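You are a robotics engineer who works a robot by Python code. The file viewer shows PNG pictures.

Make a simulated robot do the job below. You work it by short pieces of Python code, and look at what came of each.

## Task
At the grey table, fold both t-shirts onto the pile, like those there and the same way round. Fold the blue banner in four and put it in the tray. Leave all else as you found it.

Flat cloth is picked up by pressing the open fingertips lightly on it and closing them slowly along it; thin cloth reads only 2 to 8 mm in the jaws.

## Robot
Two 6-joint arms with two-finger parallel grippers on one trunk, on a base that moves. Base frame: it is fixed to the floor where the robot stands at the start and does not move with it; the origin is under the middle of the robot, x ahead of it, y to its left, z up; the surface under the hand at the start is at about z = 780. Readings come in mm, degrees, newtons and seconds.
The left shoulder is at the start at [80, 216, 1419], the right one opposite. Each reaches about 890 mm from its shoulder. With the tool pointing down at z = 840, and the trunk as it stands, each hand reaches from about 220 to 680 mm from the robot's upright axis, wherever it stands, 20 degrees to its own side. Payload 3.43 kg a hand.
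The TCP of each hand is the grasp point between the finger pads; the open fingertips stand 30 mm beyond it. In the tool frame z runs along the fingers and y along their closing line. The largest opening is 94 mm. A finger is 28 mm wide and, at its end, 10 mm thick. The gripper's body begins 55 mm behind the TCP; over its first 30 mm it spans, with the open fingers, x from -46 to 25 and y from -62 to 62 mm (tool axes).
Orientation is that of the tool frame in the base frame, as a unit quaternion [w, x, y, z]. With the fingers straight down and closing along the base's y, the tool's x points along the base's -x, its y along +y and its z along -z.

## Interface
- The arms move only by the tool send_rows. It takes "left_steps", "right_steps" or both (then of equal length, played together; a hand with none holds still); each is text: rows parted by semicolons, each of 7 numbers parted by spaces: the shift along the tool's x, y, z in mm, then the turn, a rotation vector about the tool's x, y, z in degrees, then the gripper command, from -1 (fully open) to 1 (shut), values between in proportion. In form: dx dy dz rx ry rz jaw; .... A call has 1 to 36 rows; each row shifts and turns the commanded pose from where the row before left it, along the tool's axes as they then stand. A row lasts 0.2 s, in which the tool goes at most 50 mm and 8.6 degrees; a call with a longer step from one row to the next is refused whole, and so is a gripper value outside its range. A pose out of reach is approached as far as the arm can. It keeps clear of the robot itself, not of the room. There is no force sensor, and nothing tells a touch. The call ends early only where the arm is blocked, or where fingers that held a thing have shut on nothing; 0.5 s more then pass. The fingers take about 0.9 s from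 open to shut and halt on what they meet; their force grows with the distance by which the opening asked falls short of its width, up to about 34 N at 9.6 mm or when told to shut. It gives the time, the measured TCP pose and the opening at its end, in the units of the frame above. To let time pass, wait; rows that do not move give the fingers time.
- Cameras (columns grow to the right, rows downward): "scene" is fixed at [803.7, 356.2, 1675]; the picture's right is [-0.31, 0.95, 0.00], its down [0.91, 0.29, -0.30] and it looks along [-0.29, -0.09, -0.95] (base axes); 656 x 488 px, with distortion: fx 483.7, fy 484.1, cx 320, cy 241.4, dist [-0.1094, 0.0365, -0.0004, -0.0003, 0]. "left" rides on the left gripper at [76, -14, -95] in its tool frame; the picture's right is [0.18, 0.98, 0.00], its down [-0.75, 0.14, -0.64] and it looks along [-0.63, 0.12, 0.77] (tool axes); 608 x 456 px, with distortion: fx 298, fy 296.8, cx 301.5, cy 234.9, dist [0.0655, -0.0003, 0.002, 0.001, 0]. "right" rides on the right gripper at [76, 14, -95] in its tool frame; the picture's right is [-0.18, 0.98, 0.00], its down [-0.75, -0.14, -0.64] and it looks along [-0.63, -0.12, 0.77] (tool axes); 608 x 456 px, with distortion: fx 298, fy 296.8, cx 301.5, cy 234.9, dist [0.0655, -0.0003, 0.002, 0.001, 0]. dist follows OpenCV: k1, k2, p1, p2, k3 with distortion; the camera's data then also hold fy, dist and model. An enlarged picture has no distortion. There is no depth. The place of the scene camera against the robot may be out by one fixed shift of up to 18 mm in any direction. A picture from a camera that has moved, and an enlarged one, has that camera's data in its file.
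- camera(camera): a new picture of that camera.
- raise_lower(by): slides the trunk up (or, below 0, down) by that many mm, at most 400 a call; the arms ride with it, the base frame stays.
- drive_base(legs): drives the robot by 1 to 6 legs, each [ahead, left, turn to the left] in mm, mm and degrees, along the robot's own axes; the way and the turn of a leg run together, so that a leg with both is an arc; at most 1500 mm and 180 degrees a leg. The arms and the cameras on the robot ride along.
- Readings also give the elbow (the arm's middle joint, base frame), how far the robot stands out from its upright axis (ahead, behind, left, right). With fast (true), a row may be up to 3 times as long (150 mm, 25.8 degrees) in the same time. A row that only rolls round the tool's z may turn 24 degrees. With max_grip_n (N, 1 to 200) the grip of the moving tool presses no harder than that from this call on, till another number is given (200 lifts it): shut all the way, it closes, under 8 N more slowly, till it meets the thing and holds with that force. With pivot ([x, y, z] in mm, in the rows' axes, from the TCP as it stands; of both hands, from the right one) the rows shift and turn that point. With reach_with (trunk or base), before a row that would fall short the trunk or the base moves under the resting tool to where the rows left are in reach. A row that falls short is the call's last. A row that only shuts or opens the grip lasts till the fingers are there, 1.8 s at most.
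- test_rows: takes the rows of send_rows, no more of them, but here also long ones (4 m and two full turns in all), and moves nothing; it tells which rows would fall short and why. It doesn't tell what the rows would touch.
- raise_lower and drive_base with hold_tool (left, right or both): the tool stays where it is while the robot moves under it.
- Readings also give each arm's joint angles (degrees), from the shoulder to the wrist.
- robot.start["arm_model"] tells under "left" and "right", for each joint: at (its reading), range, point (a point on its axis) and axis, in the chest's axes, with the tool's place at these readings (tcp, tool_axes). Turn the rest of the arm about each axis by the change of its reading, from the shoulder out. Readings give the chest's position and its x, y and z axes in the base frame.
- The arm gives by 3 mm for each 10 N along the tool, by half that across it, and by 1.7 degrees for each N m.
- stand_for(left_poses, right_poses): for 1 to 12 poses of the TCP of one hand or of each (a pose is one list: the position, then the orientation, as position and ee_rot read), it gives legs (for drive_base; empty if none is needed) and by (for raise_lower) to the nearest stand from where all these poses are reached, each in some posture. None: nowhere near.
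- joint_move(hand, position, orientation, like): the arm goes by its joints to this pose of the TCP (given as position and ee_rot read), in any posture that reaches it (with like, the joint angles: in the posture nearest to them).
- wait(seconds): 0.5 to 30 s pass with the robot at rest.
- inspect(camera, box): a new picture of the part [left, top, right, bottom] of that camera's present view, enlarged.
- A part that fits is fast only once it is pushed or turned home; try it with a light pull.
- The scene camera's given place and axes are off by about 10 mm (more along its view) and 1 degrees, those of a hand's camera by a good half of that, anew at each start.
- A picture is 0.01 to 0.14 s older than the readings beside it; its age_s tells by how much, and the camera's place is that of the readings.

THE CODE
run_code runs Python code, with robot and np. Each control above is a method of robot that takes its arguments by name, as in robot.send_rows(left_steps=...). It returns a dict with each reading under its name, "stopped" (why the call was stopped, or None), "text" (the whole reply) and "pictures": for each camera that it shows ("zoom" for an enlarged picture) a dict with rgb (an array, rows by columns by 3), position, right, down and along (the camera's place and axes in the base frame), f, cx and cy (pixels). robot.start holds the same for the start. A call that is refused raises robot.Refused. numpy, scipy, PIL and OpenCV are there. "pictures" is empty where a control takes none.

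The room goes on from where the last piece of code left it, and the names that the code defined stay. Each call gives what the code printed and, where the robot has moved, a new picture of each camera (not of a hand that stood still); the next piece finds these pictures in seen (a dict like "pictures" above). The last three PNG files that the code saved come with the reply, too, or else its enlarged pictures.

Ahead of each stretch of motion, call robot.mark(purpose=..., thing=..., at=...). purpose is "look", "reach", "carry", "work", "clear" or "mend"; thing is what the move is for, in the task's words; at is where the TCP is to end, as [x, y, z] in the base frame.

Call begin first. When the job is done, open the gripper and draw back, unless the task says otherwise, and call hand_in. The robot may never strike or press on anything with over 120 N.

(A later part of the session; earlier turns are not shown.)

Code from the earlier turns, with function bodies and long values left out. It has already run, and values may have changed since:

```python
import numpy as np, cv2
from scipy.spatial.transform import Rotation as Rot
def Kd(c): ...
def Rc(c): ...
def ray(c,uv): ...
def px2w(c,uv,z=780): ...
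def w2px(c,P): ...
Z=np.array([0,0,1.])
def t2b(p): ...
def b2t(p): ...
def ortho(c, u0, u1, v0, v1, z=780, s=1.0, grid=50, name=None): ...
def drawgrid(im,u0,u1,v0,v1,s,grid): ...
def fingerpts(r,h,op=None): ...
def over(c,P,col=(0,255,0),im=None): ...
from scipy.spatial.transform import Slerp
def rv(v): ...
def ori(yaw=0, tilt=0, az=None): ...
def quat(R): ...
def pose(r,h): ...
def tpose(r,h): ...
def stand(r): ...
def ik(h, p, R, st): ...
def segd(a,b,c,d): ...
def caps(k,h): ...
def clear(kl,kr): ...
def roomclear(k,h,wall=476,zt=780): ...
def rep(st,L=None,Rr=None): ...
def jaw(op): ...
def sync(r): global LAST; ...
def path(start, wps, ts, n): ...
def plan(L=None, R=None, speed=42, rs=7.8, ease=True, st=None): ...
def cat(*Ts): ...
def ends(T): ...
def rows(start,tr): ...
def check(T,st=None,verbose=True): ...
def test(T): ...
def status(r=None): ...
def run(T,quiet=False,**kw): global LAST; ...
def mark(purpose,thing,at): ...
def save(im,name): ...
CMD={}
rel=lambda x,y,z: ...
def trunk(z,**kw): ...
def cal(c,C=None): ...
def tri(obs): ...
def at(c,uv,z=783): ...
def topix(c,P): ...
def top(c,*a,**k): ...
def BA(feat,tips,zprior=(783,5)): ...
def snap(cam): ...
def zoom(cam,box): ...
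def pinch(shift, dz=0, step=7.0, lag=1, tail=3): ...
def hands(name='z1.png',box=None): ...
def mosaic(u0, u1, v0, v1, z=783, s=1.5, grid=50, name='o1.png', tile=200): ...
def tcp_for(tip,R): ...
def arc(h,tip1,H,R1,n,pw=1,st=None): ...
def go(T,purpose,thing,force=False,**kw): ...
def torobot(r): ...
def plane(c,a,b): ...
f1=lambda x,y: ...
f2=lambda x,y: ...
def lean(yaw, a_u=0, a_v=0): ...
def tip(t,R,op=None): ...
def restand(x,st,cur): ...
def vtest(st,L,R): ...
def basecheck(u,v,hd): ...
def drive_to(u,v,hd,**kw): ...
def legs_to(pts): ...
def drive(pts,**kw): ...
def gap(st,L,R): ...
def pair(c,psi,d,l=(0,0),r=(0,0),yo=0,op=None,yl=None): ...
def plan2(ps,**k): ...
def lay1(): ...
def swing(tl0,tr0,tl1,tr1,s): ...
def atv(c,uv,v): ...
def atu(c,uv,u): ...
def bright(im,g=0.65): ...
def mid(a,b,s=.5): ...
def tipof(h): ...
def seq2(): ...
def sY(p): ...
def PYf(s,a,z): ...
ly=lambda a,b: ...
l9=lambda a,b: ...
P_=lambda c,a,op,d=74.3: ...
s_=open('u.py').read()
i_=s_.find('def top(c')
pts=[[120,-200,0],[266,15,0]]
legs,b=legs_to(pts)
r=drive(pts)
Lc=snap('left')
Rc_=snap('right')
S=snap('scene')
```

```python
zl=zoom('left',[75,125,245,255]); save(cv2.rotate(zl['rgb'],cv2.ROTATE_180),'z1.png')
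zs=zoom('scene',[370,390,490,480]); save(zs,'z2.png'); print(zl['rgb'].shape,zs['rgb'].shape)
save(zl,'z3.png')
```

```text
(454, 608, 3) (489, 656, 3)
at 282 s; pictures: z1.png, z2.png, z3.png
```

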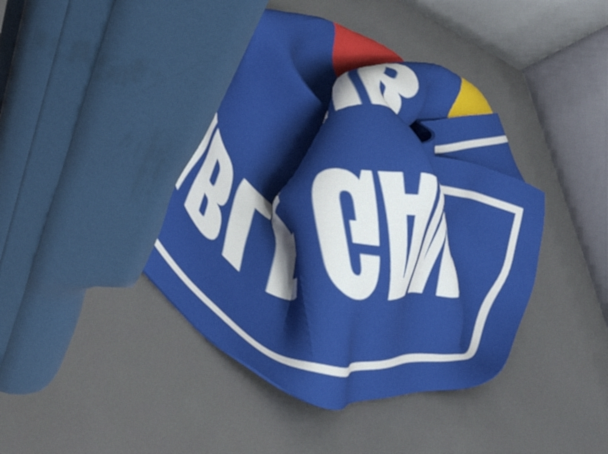

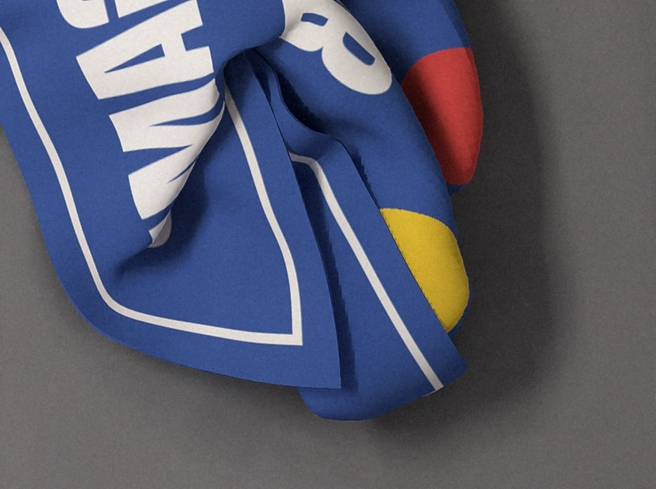

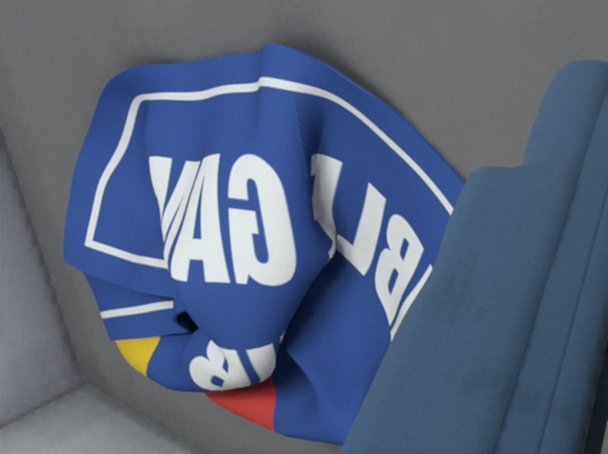

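```python
for n,a,b in [('A',(63,260),(341,388)),('Aw',(86,246),(301,344)),('w2',(101,315),(441,388)),('e2',(110,340),(467,368)),('wb',(137,97),(112,308)),('Abot',(206,283),(207,45))]:
    print(n,tri([(zl,a),(zs,b)]))
# match heights along the top edge: back-project the scene outline at several heights into the left picture
im=cv2.resize(zl['rgb'],None,fx=2,fy=2,interpolation=cv2.INTER_CUBIC)
for uv in [(341,388),(300,386),(260,383),(220,377),(180,366),(140,353),(100,334),(70,300),(335,330),(326,280),(312,230),(295,180),(330,418),(370,417),(410,402)]:
    for z,col in((785,(255,0,0)),(800,(255,255,0)),(815,(0,255,0)),(830,(0,255,255)),(845,(255,0,255))):
        P=b2t(px2w(cal(zs),uv,z)); q=topix(zl,P)*2; cv2.circle(im,(int(q[0]),int(q[1])),3,col,-1)
save(im[60:800,40:700],'z1.png')
```

```text
A (array([997.1, 335.6, 824. ]), [[1.0, 1.9], [-2.4, 1.1]])
Aw (array([984.6, 324.1, 819.7]), [[0.4, 0.7], [-0.9, 0.2]])
w2 (array([997.1, 370.8, 815. ]), [[1.1, 2.1], [-2.8, 1.5]])
e2 (array([989.8, 379.3, 818.2]), [[0.5, 0.9], [-1.2, 0.5]])
wb (array([981.2, 265.6, 784.4]), [[1.3, 2.9], [-3.3, 1.3]])
Abot (array([890.7, 292.3, 831.3]), [[-0.8, -1.8], [1.7, -1.4]])
at 282 s; pictures: z1.png
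```

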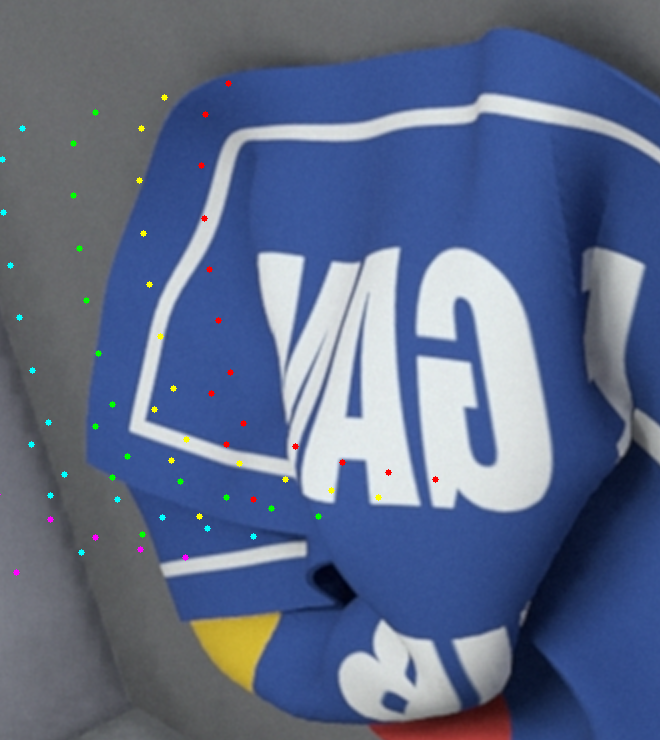

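```python
st0=stand(LAST); stl=st0.copy(); stl[3]=1250; sth=st0.copy(); sth[3]=1420
RA=lean(93,-4,0)
Lp=tip([988,298,781],RA,38); Lh=tip([985,298,880],RA,38)
Rr0=ori(75,60,75); Rready=(np.array([720,-220,1055.]),Rr0,40)
rep(stl,Lp,(Rready[0]-Z*170,Rr0)); rep(stl,Lh)
Rh=ori(75,55,-20); Lhang=tip([800,40,1310],Rh,0)
rep(sth,Lhang,Rready)
print(vtest(stl,[Lh,Lp],[(Rready[0]-Z*170,Rr0,40)]*2)[:400])
print(vtest(sth,[Lhang],[Rready])[:400])
dz=st0[3]-1250
T=plan(L=[(Lh[0]+Z*dz,RA,38)],R=[(Rready[0]+Z*(dz-170),Rr0,40)]); check(T); test(T)
```

```text
l: ok D669 J[  6  52  36   0 -85  87] Ez1059 room[126  81] r: ok D461 J[ -31    6  108  -67 -115   76] Ez893 room[617  58] gap 321
 l: ok D638 J[   6   52   55    0 -103   87] Ez1057 room[126 180]
 l: NO D301 J[ -26   32  141   -5 -118   96] Ez1134 room[186 299] r: ok D461 J[ -31    6  108  -67 -115   76] Ez1063 room[617 228] gap 285
every row is in reach
left hand would fall short: row 1 (row 1: joint 5 at its end (1 is at the shoulder); short by 51.0 mm and 3.0 degrees; the last pose is in reach with the trunk moved by 50.0 mm; with reach_with the robot looks for a place from which the rows are in reach)
rows 11 {'gap': 75, 'wall': 126, 'table': 208, 'marg': 0, 'D': 638} [] 
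every row is in reach
at 282 s; pictures: scene
```

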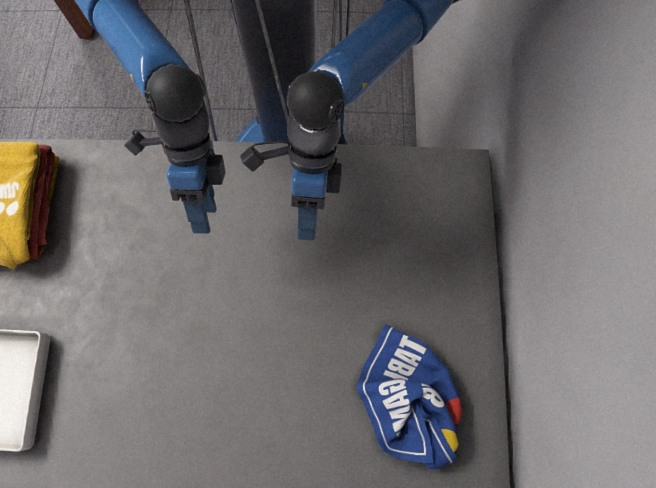

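```python
for ch in (1400,1440):
  sth=st0.copy(); sth[3]=ch; print(ch)
  for hp,tl,az in [([830,120,1300],55,-14),([830,120,1300],62,-14),([800,120,1300],70,-14),([850,120,1300],50,-14)]:
    rep(sth,tip(hp,ori(80,tl,az),0),(np.array([710,-110,1050.]),ori(65,60,55)))
  for z in (880,1000):
    for az in (30,60,90):
        rep(sth,None,(np.array([830,90,z]),ori(az,85,az)))
```

```text
1400
 l: NO D305 J[ -13   34  140    1 -119   94] Ez1122 room[186 287] r: ok D363 J[-13 -11 129 -53 -87  65] Ez1037 room[557 214] gap 249
 l: ok D288 J[ -13   29  143    1 -110   94] Ez1101 room[186 266] r: ok D363 J[-13 -11 129 -53 -87  65] Ez1037 room[557 214] gap 259
 l: NO D246 J[ -15   20  151    0 -101   94] Ez1072 room[186 237] r: ok D363 J[-13 -11 129 -53 -87  65] Ez1037 room[557 214] gap 279
 l: NO D339 J[ -12   39  134    2 -122   94] Ez1141 room[186 306] r: ok D363 J[-13 -11 129 -53 -87  65] Ez1037 room[557 214] gap 247
 r: NO D615 J[  31    5   65  175  -15 -175] Ez1042 room[357  11]
 r: ok D638 J[  16   13   55 -106  -46  117] Ez1054 room[354  11]
 r: NO D700 J[  9  38  13 -92 -79 129] Ez1137 room[352  11]
 r: ok D522 J[31  0 93  9 -8 -9] Ez1037 room[357 131]
 r: ok D549 J[ 16   6  86 -81 -44  82] Ez1044 room[354 131]
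 r: ok D619 J[  9  23  63 -86 -80  94] Ez1080 room[352 131]
1440
 l: ok D303 J[ -13   27  140    1 -112   94] Ez1133 room[186 298] r: ok D391 J[-13 -13 123 -54 -82  71] Ez1079 room[557 231] gap 267
 l: ok D290 J[ -13   21  143    1 -102   94] Ez1115 room[186 280] r: ok D391 J[-13 -13 123 -54 -82  71] Ez1079 room[557 231] gap 280
 l: NO D253 J[-15  11 150   0 -91  94] Ez1092 room[186 257] r: ok D391 J[-13 -13 123 -54 -82  71] Ez1079 room[557 231] gap 291
 l: NO D335 J[ -12   32  134    1 -116   94] Ez1152 room[186 317] r: ok D391 J[-13 -13 123 -54 -82  71] Ez1079 room[557 231] gap 261
 r: NO D648 J[  31   10   50  177  -25 -177] Ez1089 room[357  11]
 r: ok D670 J[  16   19   36 -116  -50  132] Ez1110 room[354  11]
 r: NO D729 J[  9  36  13 -93 -79 131] Ez1168 room[352  11]
 r: ok D552 J[ 31   1  85  58  -1 -58] Ez1078 room[357 131]
 r: ok D577 J[ 16   7  78 -88 -44  93] Ez1085 room[354 131]
 r: ok D645 J[  9  25  52 -87 -79 103] Ez1127 room[352 131]
at 282 s; pictures: none, as the robot has not moved
```

```python
Rready=(np.array([710,-110,1070.]),ori(65,60,55),40)
Lh=tip([985,298,872],RA,38)
T=plan(L=[(Lh[0]+Z*dz,RA,38)],R=[(Rready[0]+Z*(dz-190),Rready[1],40)])
go(T,'reach','blue banner')
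mark('reach','blue banner',Lh[0])
trunk(1250)
zl=zoom('left',[190,90,430,270]); zr=snap('right'); save(zl,'z1.png')
print(topix(zr,[[1001,343,800],[762,257,790],[875,206,785],[900,395,800]]).round(0))
```

```text
rows 11 {'gap': 65, 'wall': 126, 'table': 206, 'marg': 7, 'D': 640} [] 
  left [ 982.6  296.1 1106.8] err [-0.3 -1.9  0.4] 0.2deg open 39.6
  right [ 710.4 -109.8 1084.5] err [0.4 0.2 0. ] 0.3deg open 39.6
  stand [ 269.    17.1    0.2 1454.5] t 285.2 stopped None
  left [982.6 296.3 903.7] err [0. 0. 0.] 0.0deg open 39.6
  right [ 709.3 -109.8  880.4] err [0. 0. 0.] 0.0deg open 39.6
  stand [ 268.1   17.1    0.2 1249.9] t 288.3 stopped None
[[314. 155.]
 [421. 133.]
 [335. 134.]
 [368. 154.]]
at 288 s; pictures: scene, right, left, z1.png
```

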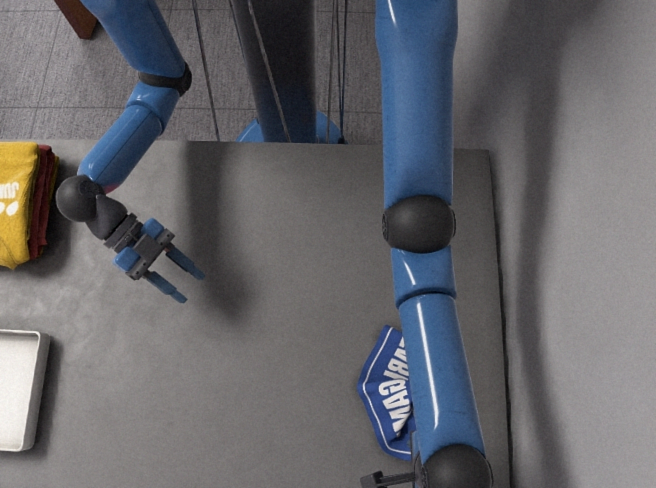

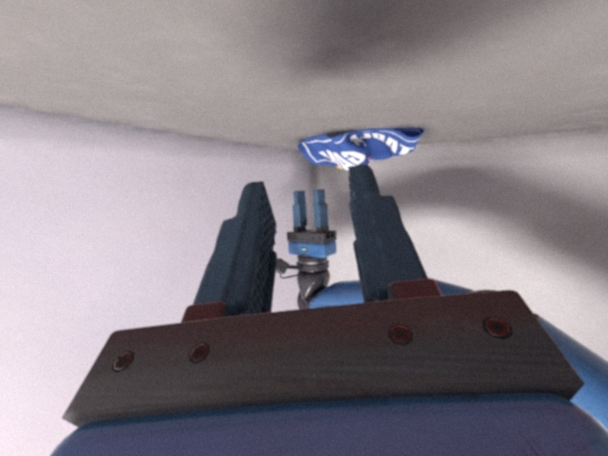

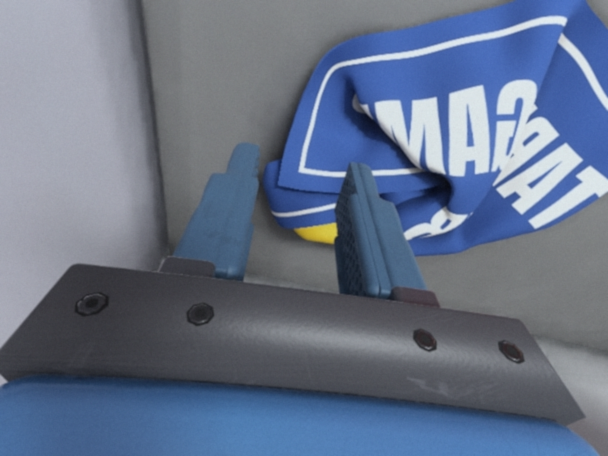

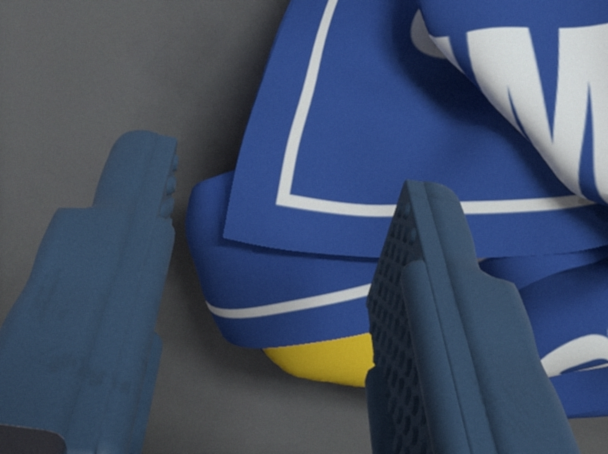

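```python
zr=zoom('right',[285,110,385,185]); save(bright(cv2.rotate(zr['rgb'],cv2.ROTATE_180)),'z2.png')
zl2=zoom('left',[230,20,470,200]); save(bright(zl2['rgb']),'z3.png')
print(tri([(zl,(223,238)),(zs,(341,388))]), tri([(zl,(277,204)),(zs,(301,344))]), tri([(zl,(205,304)),(zs,(441,388))]))
Lc=snap('left')
ims=[bright(top(Lc,920,1030,240,400,z=z,s=4,grid=20)) for z in (800,820)]
save(np.hstack(ims),'z1.png')
```

```text
(array([998. , 338.6, 814.5]), [[-0.1, 0.0], [-0.2, -0.4]]) (array([985.7, 326.4, 809.9]), [[-0.4, 0.1], [-0.3, -0.6]]) (array([999.6, 376.9, 795.8]), [[0.5, 0.0], [0.0, 0.3]])
at 288 s; pictures: z2.png, z3.png, z1.png
```

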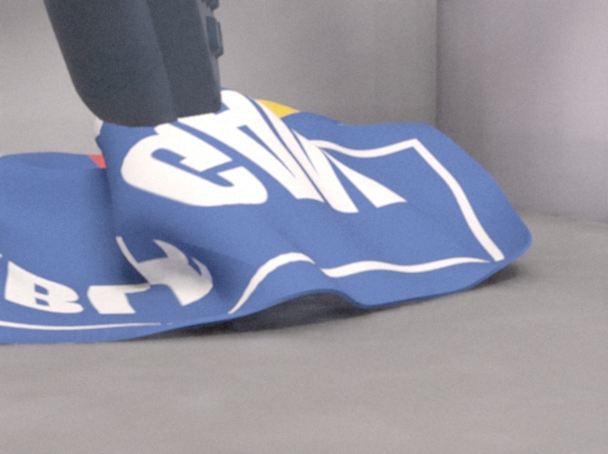

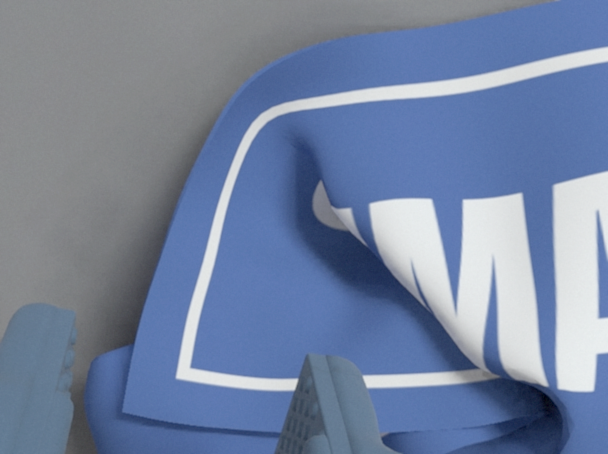

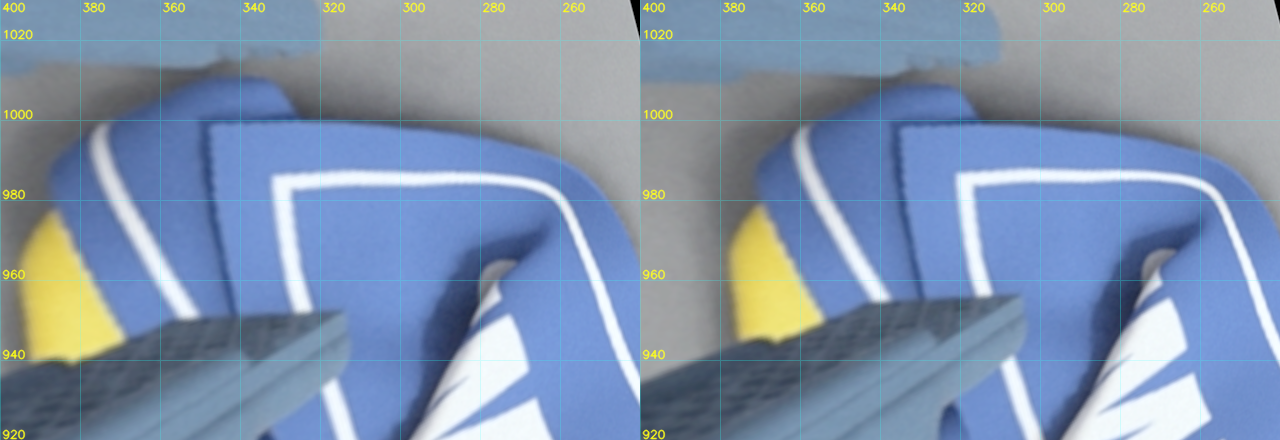

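```python
RA=lean(92,-3,0)
T=plan(L=[tip([989,297,810],RA,39.6),tip([989,297,784.5],RA,39.6)],speed=[35,14])
go(T,'reach','blue banner')
zl=zoom('left',[190,90,430,270]); zr=zoom('right',[285,110,385,185]); save(np.hstack([bright(zl['rgb']),bright(cv2.rotate(zr['rgb'],cv2.ROTATE_180))]),'z1.png')
```

```text
rows 4 {'gap': 321, 'wall': 127, 'table': 85, 'marg': 20, 'D': 674} [] 
  left [986.6 296.5 813.3] err [-0.8 -0.5 -1.2] 0.2deg open 39.6
  right [ 709.3 -109.8  880. ] err [ 0.   0.  -0.4] 0.0deg open 39.6
  stand [ 268.3   17.1    0.2 1249.9] t 289.7 stopped None
at 290 s; pictures: scene, left, z1.png
```

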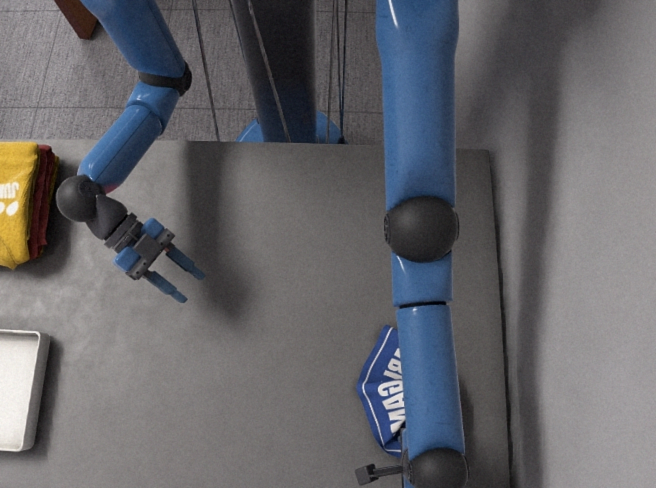

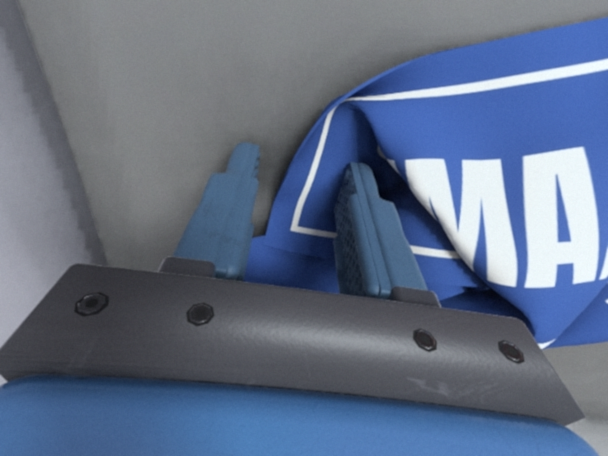

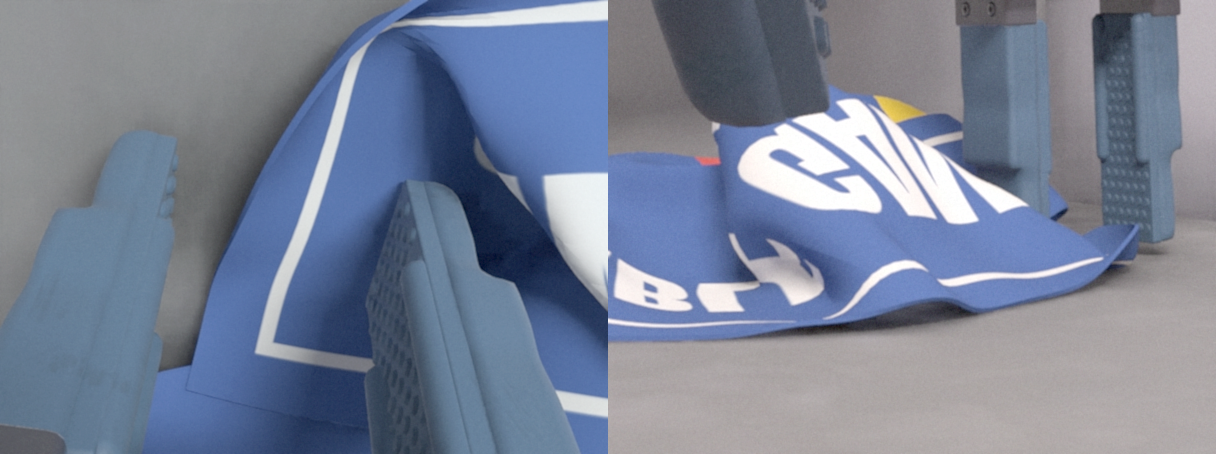

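```python
T=pinch({'left':[-18,0,0]},dz=-1,lag=-0.4)
go(T,'reach','blue banner')
zl=zoom('left',[190,90,430,270]); zr=zoom('right',[285,110,385,185]); save(np.hstack([bright(zl['rgb']),bright(cv2.rotate(zr['rgb'],cv2.ROTATE_180))]),'z1.png')
```

```text
rows 9 {'gap': 321, 'wall': 127, 'table': 84, 'marg': 25, 'D': 670} [] 
  left [968.8 296.1 814.1] err [-0.6 -0.9  0.6] 0.4deg open 1.8
  right [ 709.  -109.8  880. ] err [-0.2 -0.  -0.4] 0.0deg open 39.6
  stand [ 268.    16.9    0.2 1250. ] t 291.5 stopped None
at 292 s; pictures: scene, left, z1.png
```

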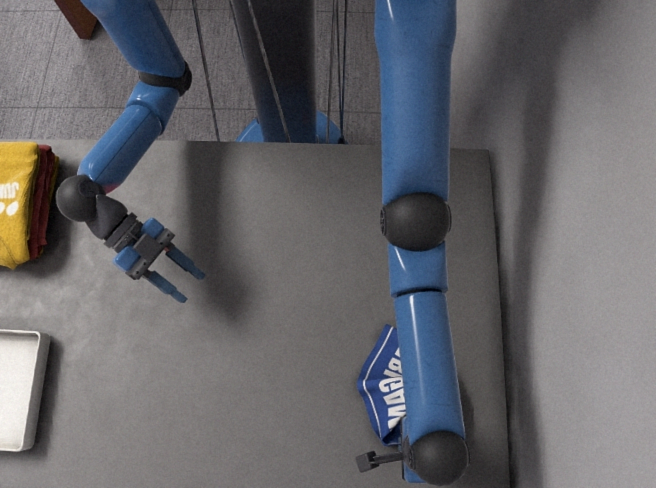

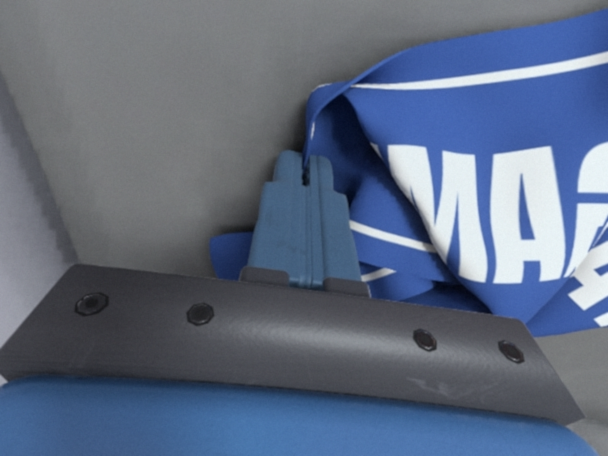

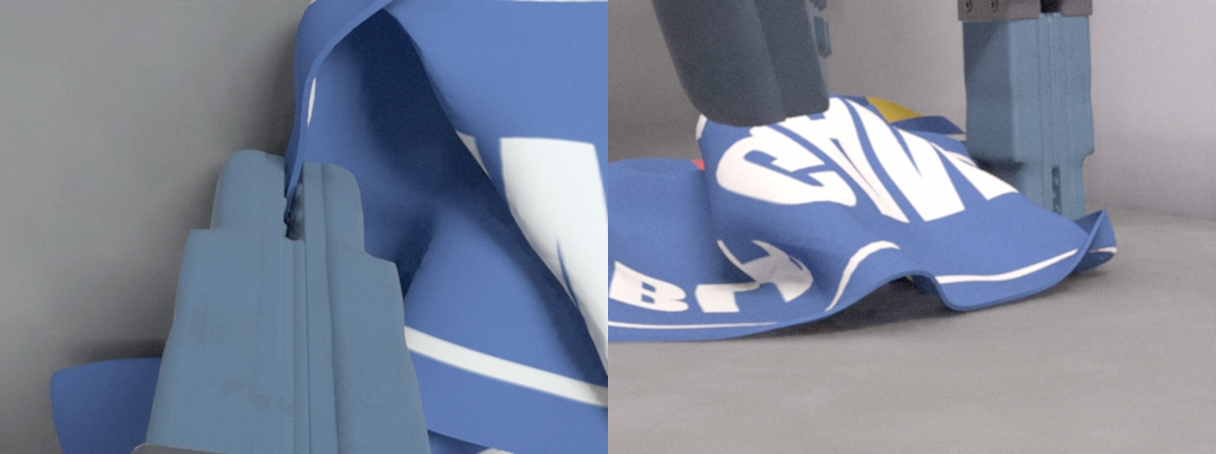

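```python
mark('work','blue banner',CMD['left'][0]+Z*190)
trunk(1440)
zr=snap('right'); save(bright(cv2.rotate(zoom('right',[230,20,450,185])['rgb'],cv2.ROTATE_180)),'z1.png')
```

```text
left [ 969.2  296.4 1001.8] err [0. 0. 0.] 0.0deg open 1.8
  right [ 709.8 -109.7 1069.5] err [0. 0. 0.] 0.0deg open 39.6
  stand [ 268.6   17.2    0.2 1440.1] t 294.3 stopped None
at 294 s; pictures: scene, right, left, z1.png
```

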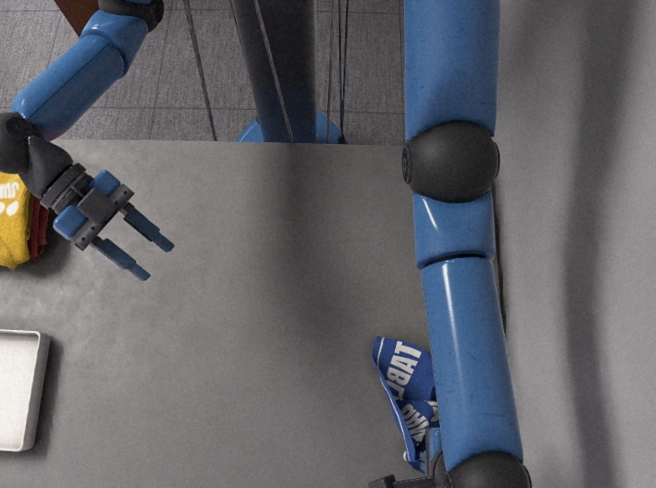

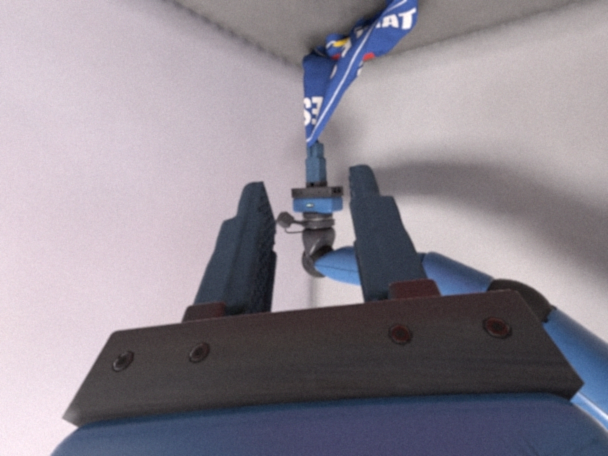

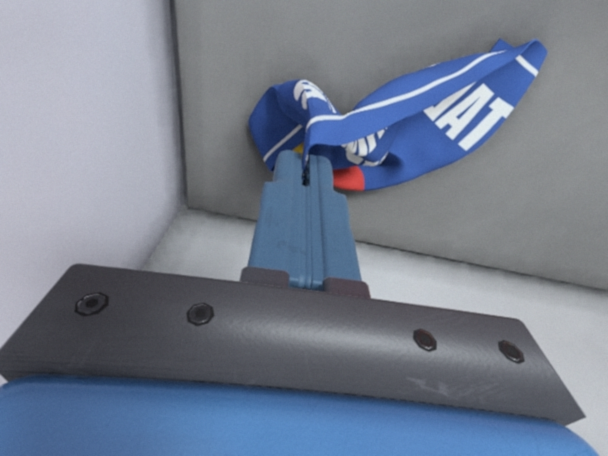

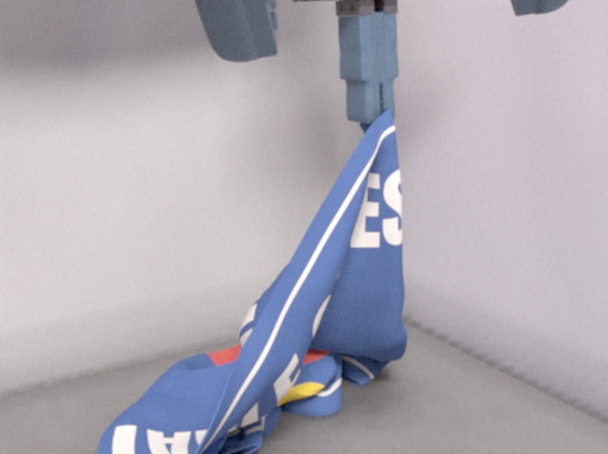

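```python
sth=stand(LAST)
Rh=ori(82,57,-14)
T=plan(L=[tip([915,235,1130],ori(88,28,-8),0),tip([835,120,1290],Rh,0)],speed=[34,28],rs=6.5)
go(T,'work','blue banner')
zr=snap('right'); S=zoom('scene',[200,280,420,444]); save(bright(S['rgb']),'z1.png')
```

```text
rows 13 {'gap': 272, 'wall': 136, 'table': 288, 'marg': 6, 'D': 619} [] 
  left [ 810.2  125.7 1307.5] err [-0.3 -0.3  1.2] 0.2deg open 1.8
  right [ 709.3 -109.9 1069.8] err [-0.5 -0.2  0.3] 0.1deg open 39.6
  stand [ 268.3   17.1    0.2 1440.2] t 297.6 stopped None
at 298 s; pictures: scene, left, z1.png
```

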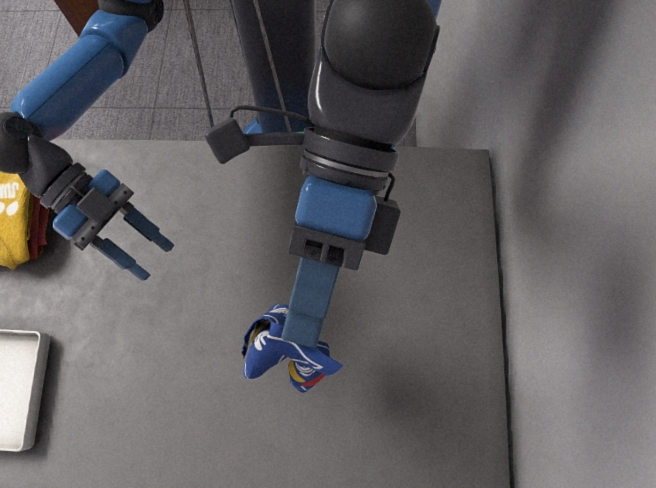

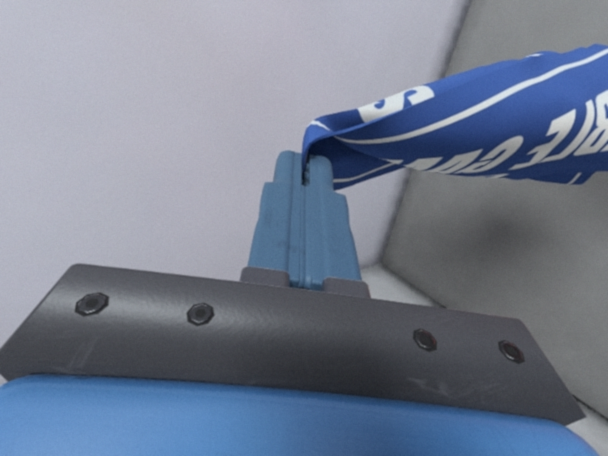

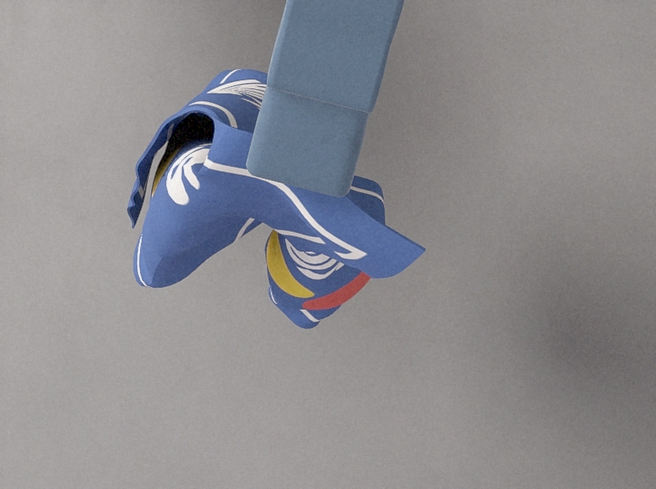

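```python
zr=snap('right'); save(bright(cv2.rotate(cv2.resize(zr['rgb'],None,fx=1.5,fy=1.5,interpolation=cv2.INTER_CUBIC),cv2.ROTATE_180)),'z1.png')
zr1=zoom('right',[200,0,440,180]); save(bright(cv2.rotate(zr1['rgb'],cv2.ROTATE_180)),'z2.png')
zs1=zoom('scene',[225,295,345,395]); save(bright(zs1['rgb']),'z3.png')
print(topix(zr,[[835,100,z] for z in (800,900,1000,1100,1200)]).round(0))
```

```text
[[323. -67.]
 [321.  46.]
 [320. 142.]
 [320. 225.]
 [319. 301.]]
at 302 s; pictures: z1.png, z2.png, z3.png
```

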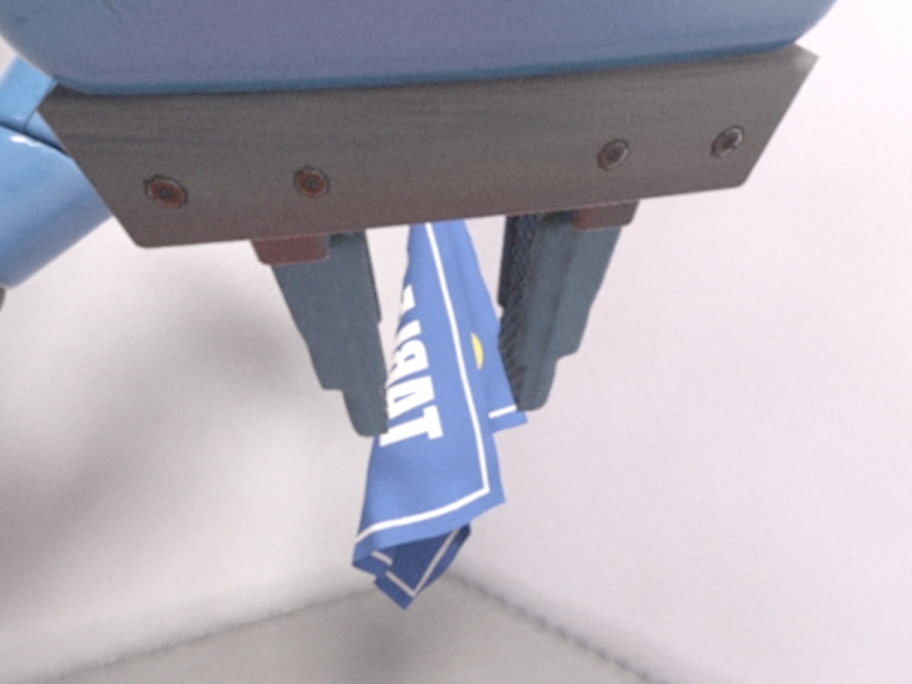

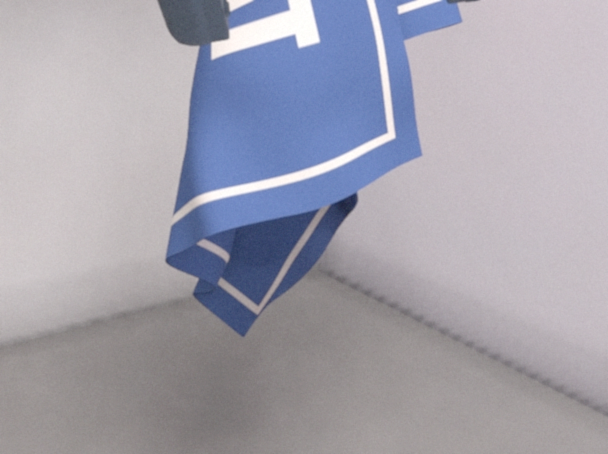

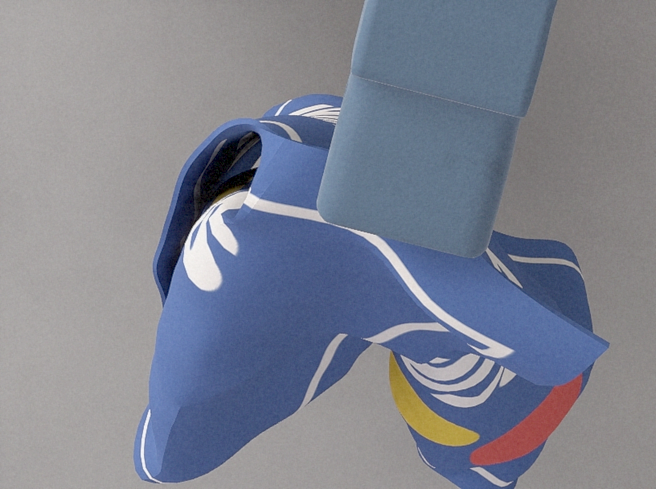

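```python
zr2=zoom('right',[200,0,440,180]); zs2=zoom('scene',[225,295,345,395])
print(np.abs(zr2['rgb'].astype(int)-zr1['rgb']).mean(), np.abs(zs2['rgb'].astype(int)-zs1['rgb']).mean())
save(np.hstack([bright(zr2['rgb']),bright(zs2['rgb'])[:454]]),'z1.png')
for uv in [(160,295),(165,310),(175,330)]:
    print(tri([(zr1,(185,298)),(zs1,uv)]))
print('lobe',tri([(zr1,(607-166,453-258)),(zs1,(285,100))]))
print('D?',[atv(zr1,(607-462,453-21),v) for v in (80,120,160)])
print('C',[atv(zr1,(607-245,453-336),v) for v in (80,120,160)])
```

```text
7.824994928124275 8.460751367483
(array([842.2,  32.7, 986.1]), [[16.1, -0.8], [-15.3, 16.0]])
(array([845.7,  35.1, 985.4]), [[13.3, -0.7], [-12.8, 13.4]])
(array([850.4,  39.1, 984.3]), [[10.4, -0.5], [-10.2, 10.7]])
lobe (array([767.2,  69.6, 953.1]), [[-20.6, -0.1], [10.7, -21.3]])
D? [array([ 919.,   80., 1036.]), array([ 957.,  120., 1034.]), array([ 995.,  160., 1032.])]
C [array([798.,  80., 916.]), array([819., 120., 898.]), array([840., 160., 880.])]
at 303 s; pictures: z1.png
```

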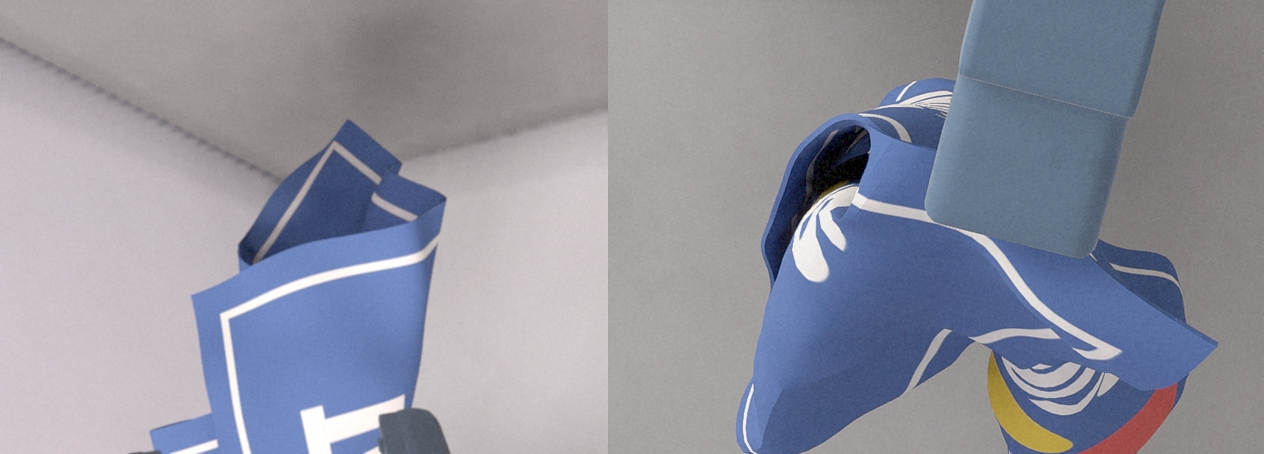

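```python
Rh2=rv([0,0,-45])@Rh
hp=np.array([775,137,1290.]); Best=hp+rv([0,0,-45])@(np.array([852,42,984.])-[835,120,1290]); print(Best)
RB=ori(103,78,103)
pre=Best+Z*22-RB[:,2]*80
# smooth start and stop, against swinging
def smooth(T0,n):
    out={}
    for h,tr in T0.items():
        q=[tuple(CMD[h])]+list(tr); m=len(q)-1; s=np.arange(1,n+1)/n; f=(s-np.sin(2*np.pi*s)/(2*np.pi)*0.8)*m; f[-1]=m
        P=np.array([x[0] for x in q]); O=[x[2] for x in q]; sl=Slerp(np.arange(m+1),Rot.from_matrix(np.array([x[1] for x in q])))
        out[h]=[(np.array([np.interp(a,np.arange(m+1),P[:,k]) for k in range(3)]),sl(a).as_matrix(),float(np.interp(a,np.arange(m+1),O))) for a in f]
    return out
T=smooth(plan(L=[tip((hp+[835,120,1290])/2,rv([0,0,-22.5])@Rh,0),tip(hp,Rh2,0)],R=[tip((pre+tipof('right'))/2,mid(CMD['right'][1],RB),50),tip(pre,RB,60)]),12)
rep(stand(LAST),T['left'][-1],T['right'][-1])
mark('reach','blue banner',T['right'][-1][0])
go({'right':T['right'],'left':T['left']},'reach','blue banner')
```

```text
[731.86648635  69.82485579 984.        ]
 l: NO D335 J[  12   26  134   61 -115   75] Ez1131 room[120 296] r: ok D585 J[  -4   16   75  -78 -107   92] Ez1102 room[478 173] gap 285
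rows 12 {'gap': 275, 'wall': 120, 'table': 173, 'marg': 0, 'D': 585} [(11, 'left', [12, 26, 134, 61, -115, 75], 335)] 
  left [ 762.8  158.7 1308.2] err [0.8 0.1 1.9] 0.3deg open 1.8
  right [ 755.9  -35.4 1029.7] err [-0.1 -0.4  0.8] 0.5deg open 58.8
  stand [ 268.4   17.1    0.2 1440.2] t 306.5 stopped None
at 307 s; pictures: scene, right, left
```

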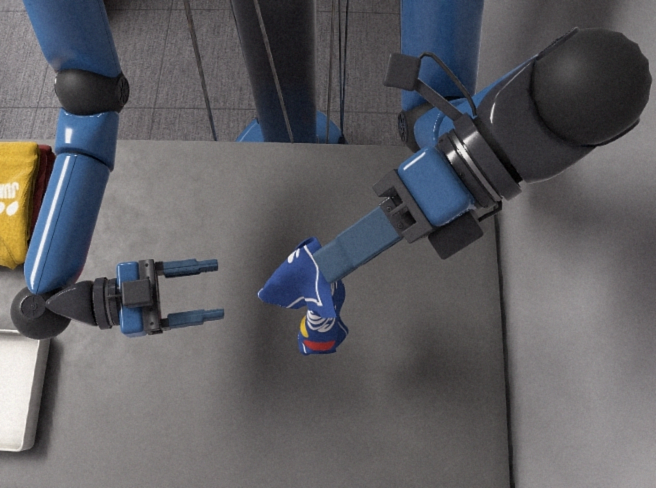

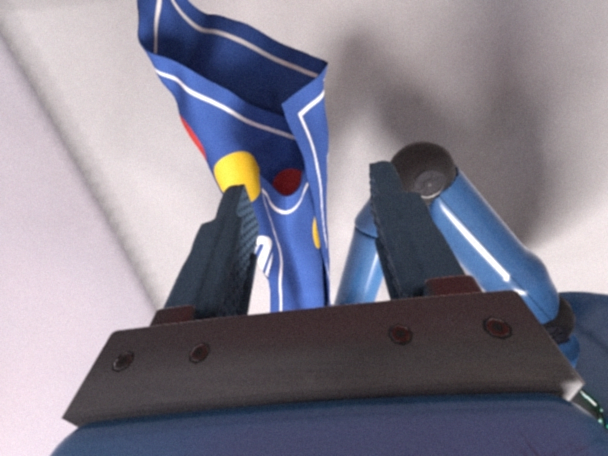

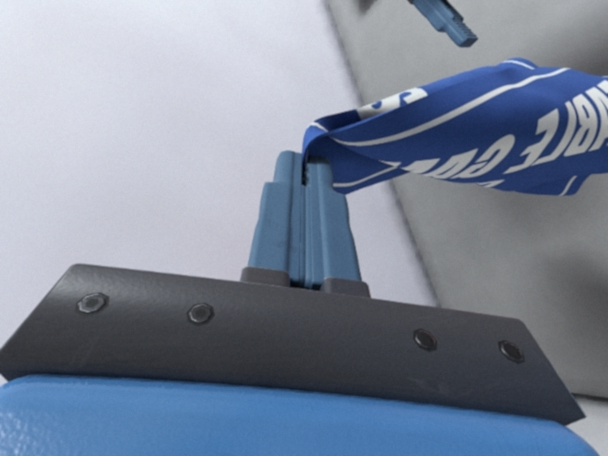

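```python
ims=[];ZR=[]
for i in range(3):
    a=zoom('right',[190,30,430,210]); ZR.append(a); ims.append(cv2.rotate(bright(a['rgb']),cv2.ROTATE_180))
save(np.hstack(ims),'z1.png')
zs3=zoom('scene',[200,220,380,354]); save(bright(zs3['rgb']),'z2.png')
zl3=zoom('left',[408,0,608,150]); save(bright(zl3['rgb']),'z3.png')
print(topix(zs3,Best),topix(zl3,Best),topix(ZR[0],Best))
```

```text
[285.70718738 234.00914476] [513.57270102 212.62986662] [286.89767255 172.25341008]
at 307 s; pictures: z1.png, z2.png, z3.png
```

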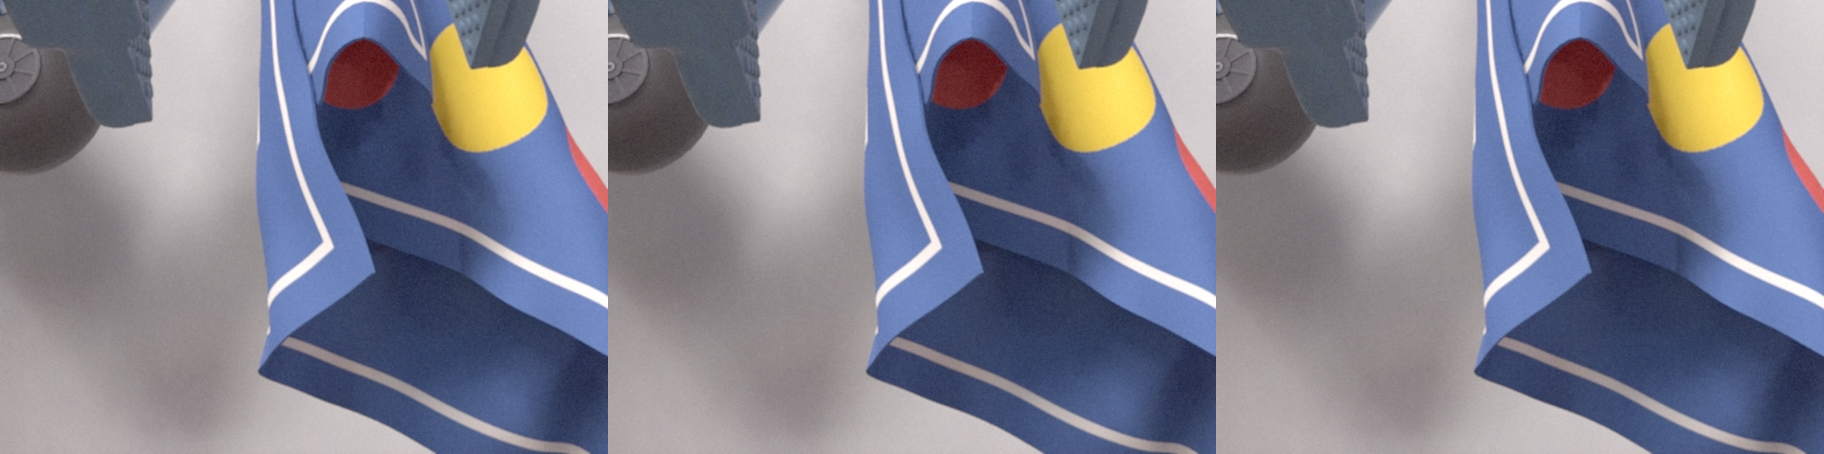

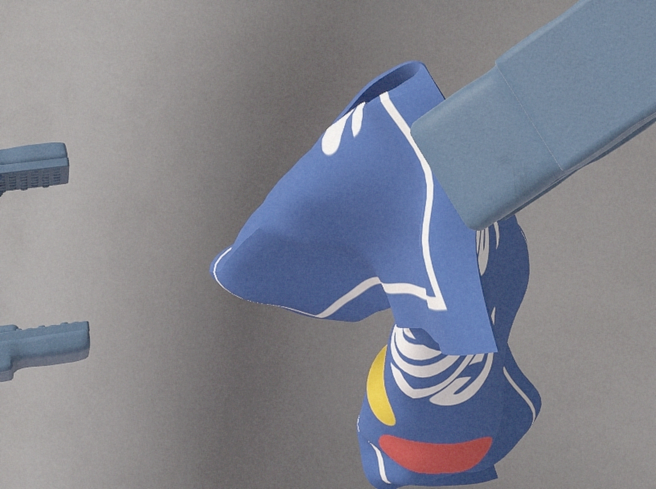

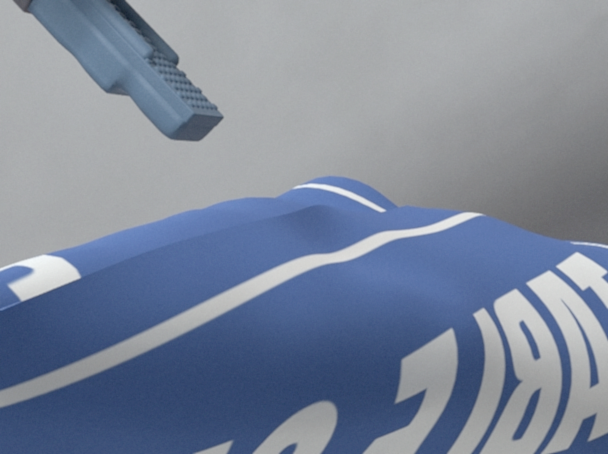

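```python
def rayT(c,uv):
    cc=cal(c); d=b2t(ray(cc,uv)[0]); return b2t(cc['position']),d/np.linalg.norm(d)
def tri_rays(rs):
    A=sum(np.eye(3)-np.outer(d,d) for p,d in rs); B=sum((np.eye(3)-np.outer(d,d))@p for p,d in rs); P=np.linalg.solve(A,B)
    return P.round(1),[round(float(np.linalg.norm(np.cross(P-p,d))),1) for p,d in rs]
def moved(c,uv):
    p,d=rayT(c,uv); p0,R0=tpose(c['r'],'left'); p1,R1=tpose(LAST,'left'); Q=R1@R0.T
    return Q@(p-p0)+p1,Q@d
pts={}
for n,a,b in [('B',(192,295),(232,181)),('Bw',(222,317),(607-331,453-246)),('lobe',(444,198),(607-259,453-372))]:
    pts[n]=tri_rays([moved(zr2,a),rayT(ZR[0],b)]); print(n,pts[n])
print('edge up',tri_rays([moved(zr2,(203,380)),rayT(ZR[0],(607-345,453-190))]))
print(tipof('right'))
```

```text
B (array([746.6,  67.2, 982.2]), [0.9, 0.9])
Bw (array([734.9,  78.6, 992.2]), [0.3, 0.3])
lobe (array([689. , 155.2, 960. ]), [4.2, 4.2])
edge up (array([ 743.1,   72.1, 1011. ]), [5.7, 5.7])
[ 749.46931307   -6.4213635  1022.63293527]
at 307 s; pictures: none, as the robot has not moved
```

```python
RB2=ori(113,77,113)
T=plan(R=[tip([742,45,1013],ori(109,77.5,109),58),tip([730,85,1004],RB2,50)],speed=[24,16])
e=T['right'][-1]
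T=cat(T,{'right':[(e[0],e[1],30),(e[0],e[1],12),(e[0],e[1],0),(e[0],e[1],0),(e[0],e[1],0)]})
go(T,'reach','blue banner')
a=zoom('right',[190,90,430,270]); zs3=zoom('scene',[200,220,380,354]); save(np.hstack([cv2.rotate(bright(a['rgb']),cv2.ROTATE_180),bright(zs3['rgb'])[:454]]),'z1.png')
```

```text
rows 10 {'gap': 238, 'wall': 386, 'table': 157, 'marg': 9, 'D': 611} [] 
  left [ 762.2  158.7 1307.8] err [0.1 0.1 1.5] 0.3deg open 1.8
  right [ 741.7   58.2 1010.9] err [0.3 0.1 0.2] 0.4deg open 2.3
  stand [ 268.4   17.1    0.2 1440.2] t 314.5 stopped None
at 315 s; pictures: scene, right, z1.png
```

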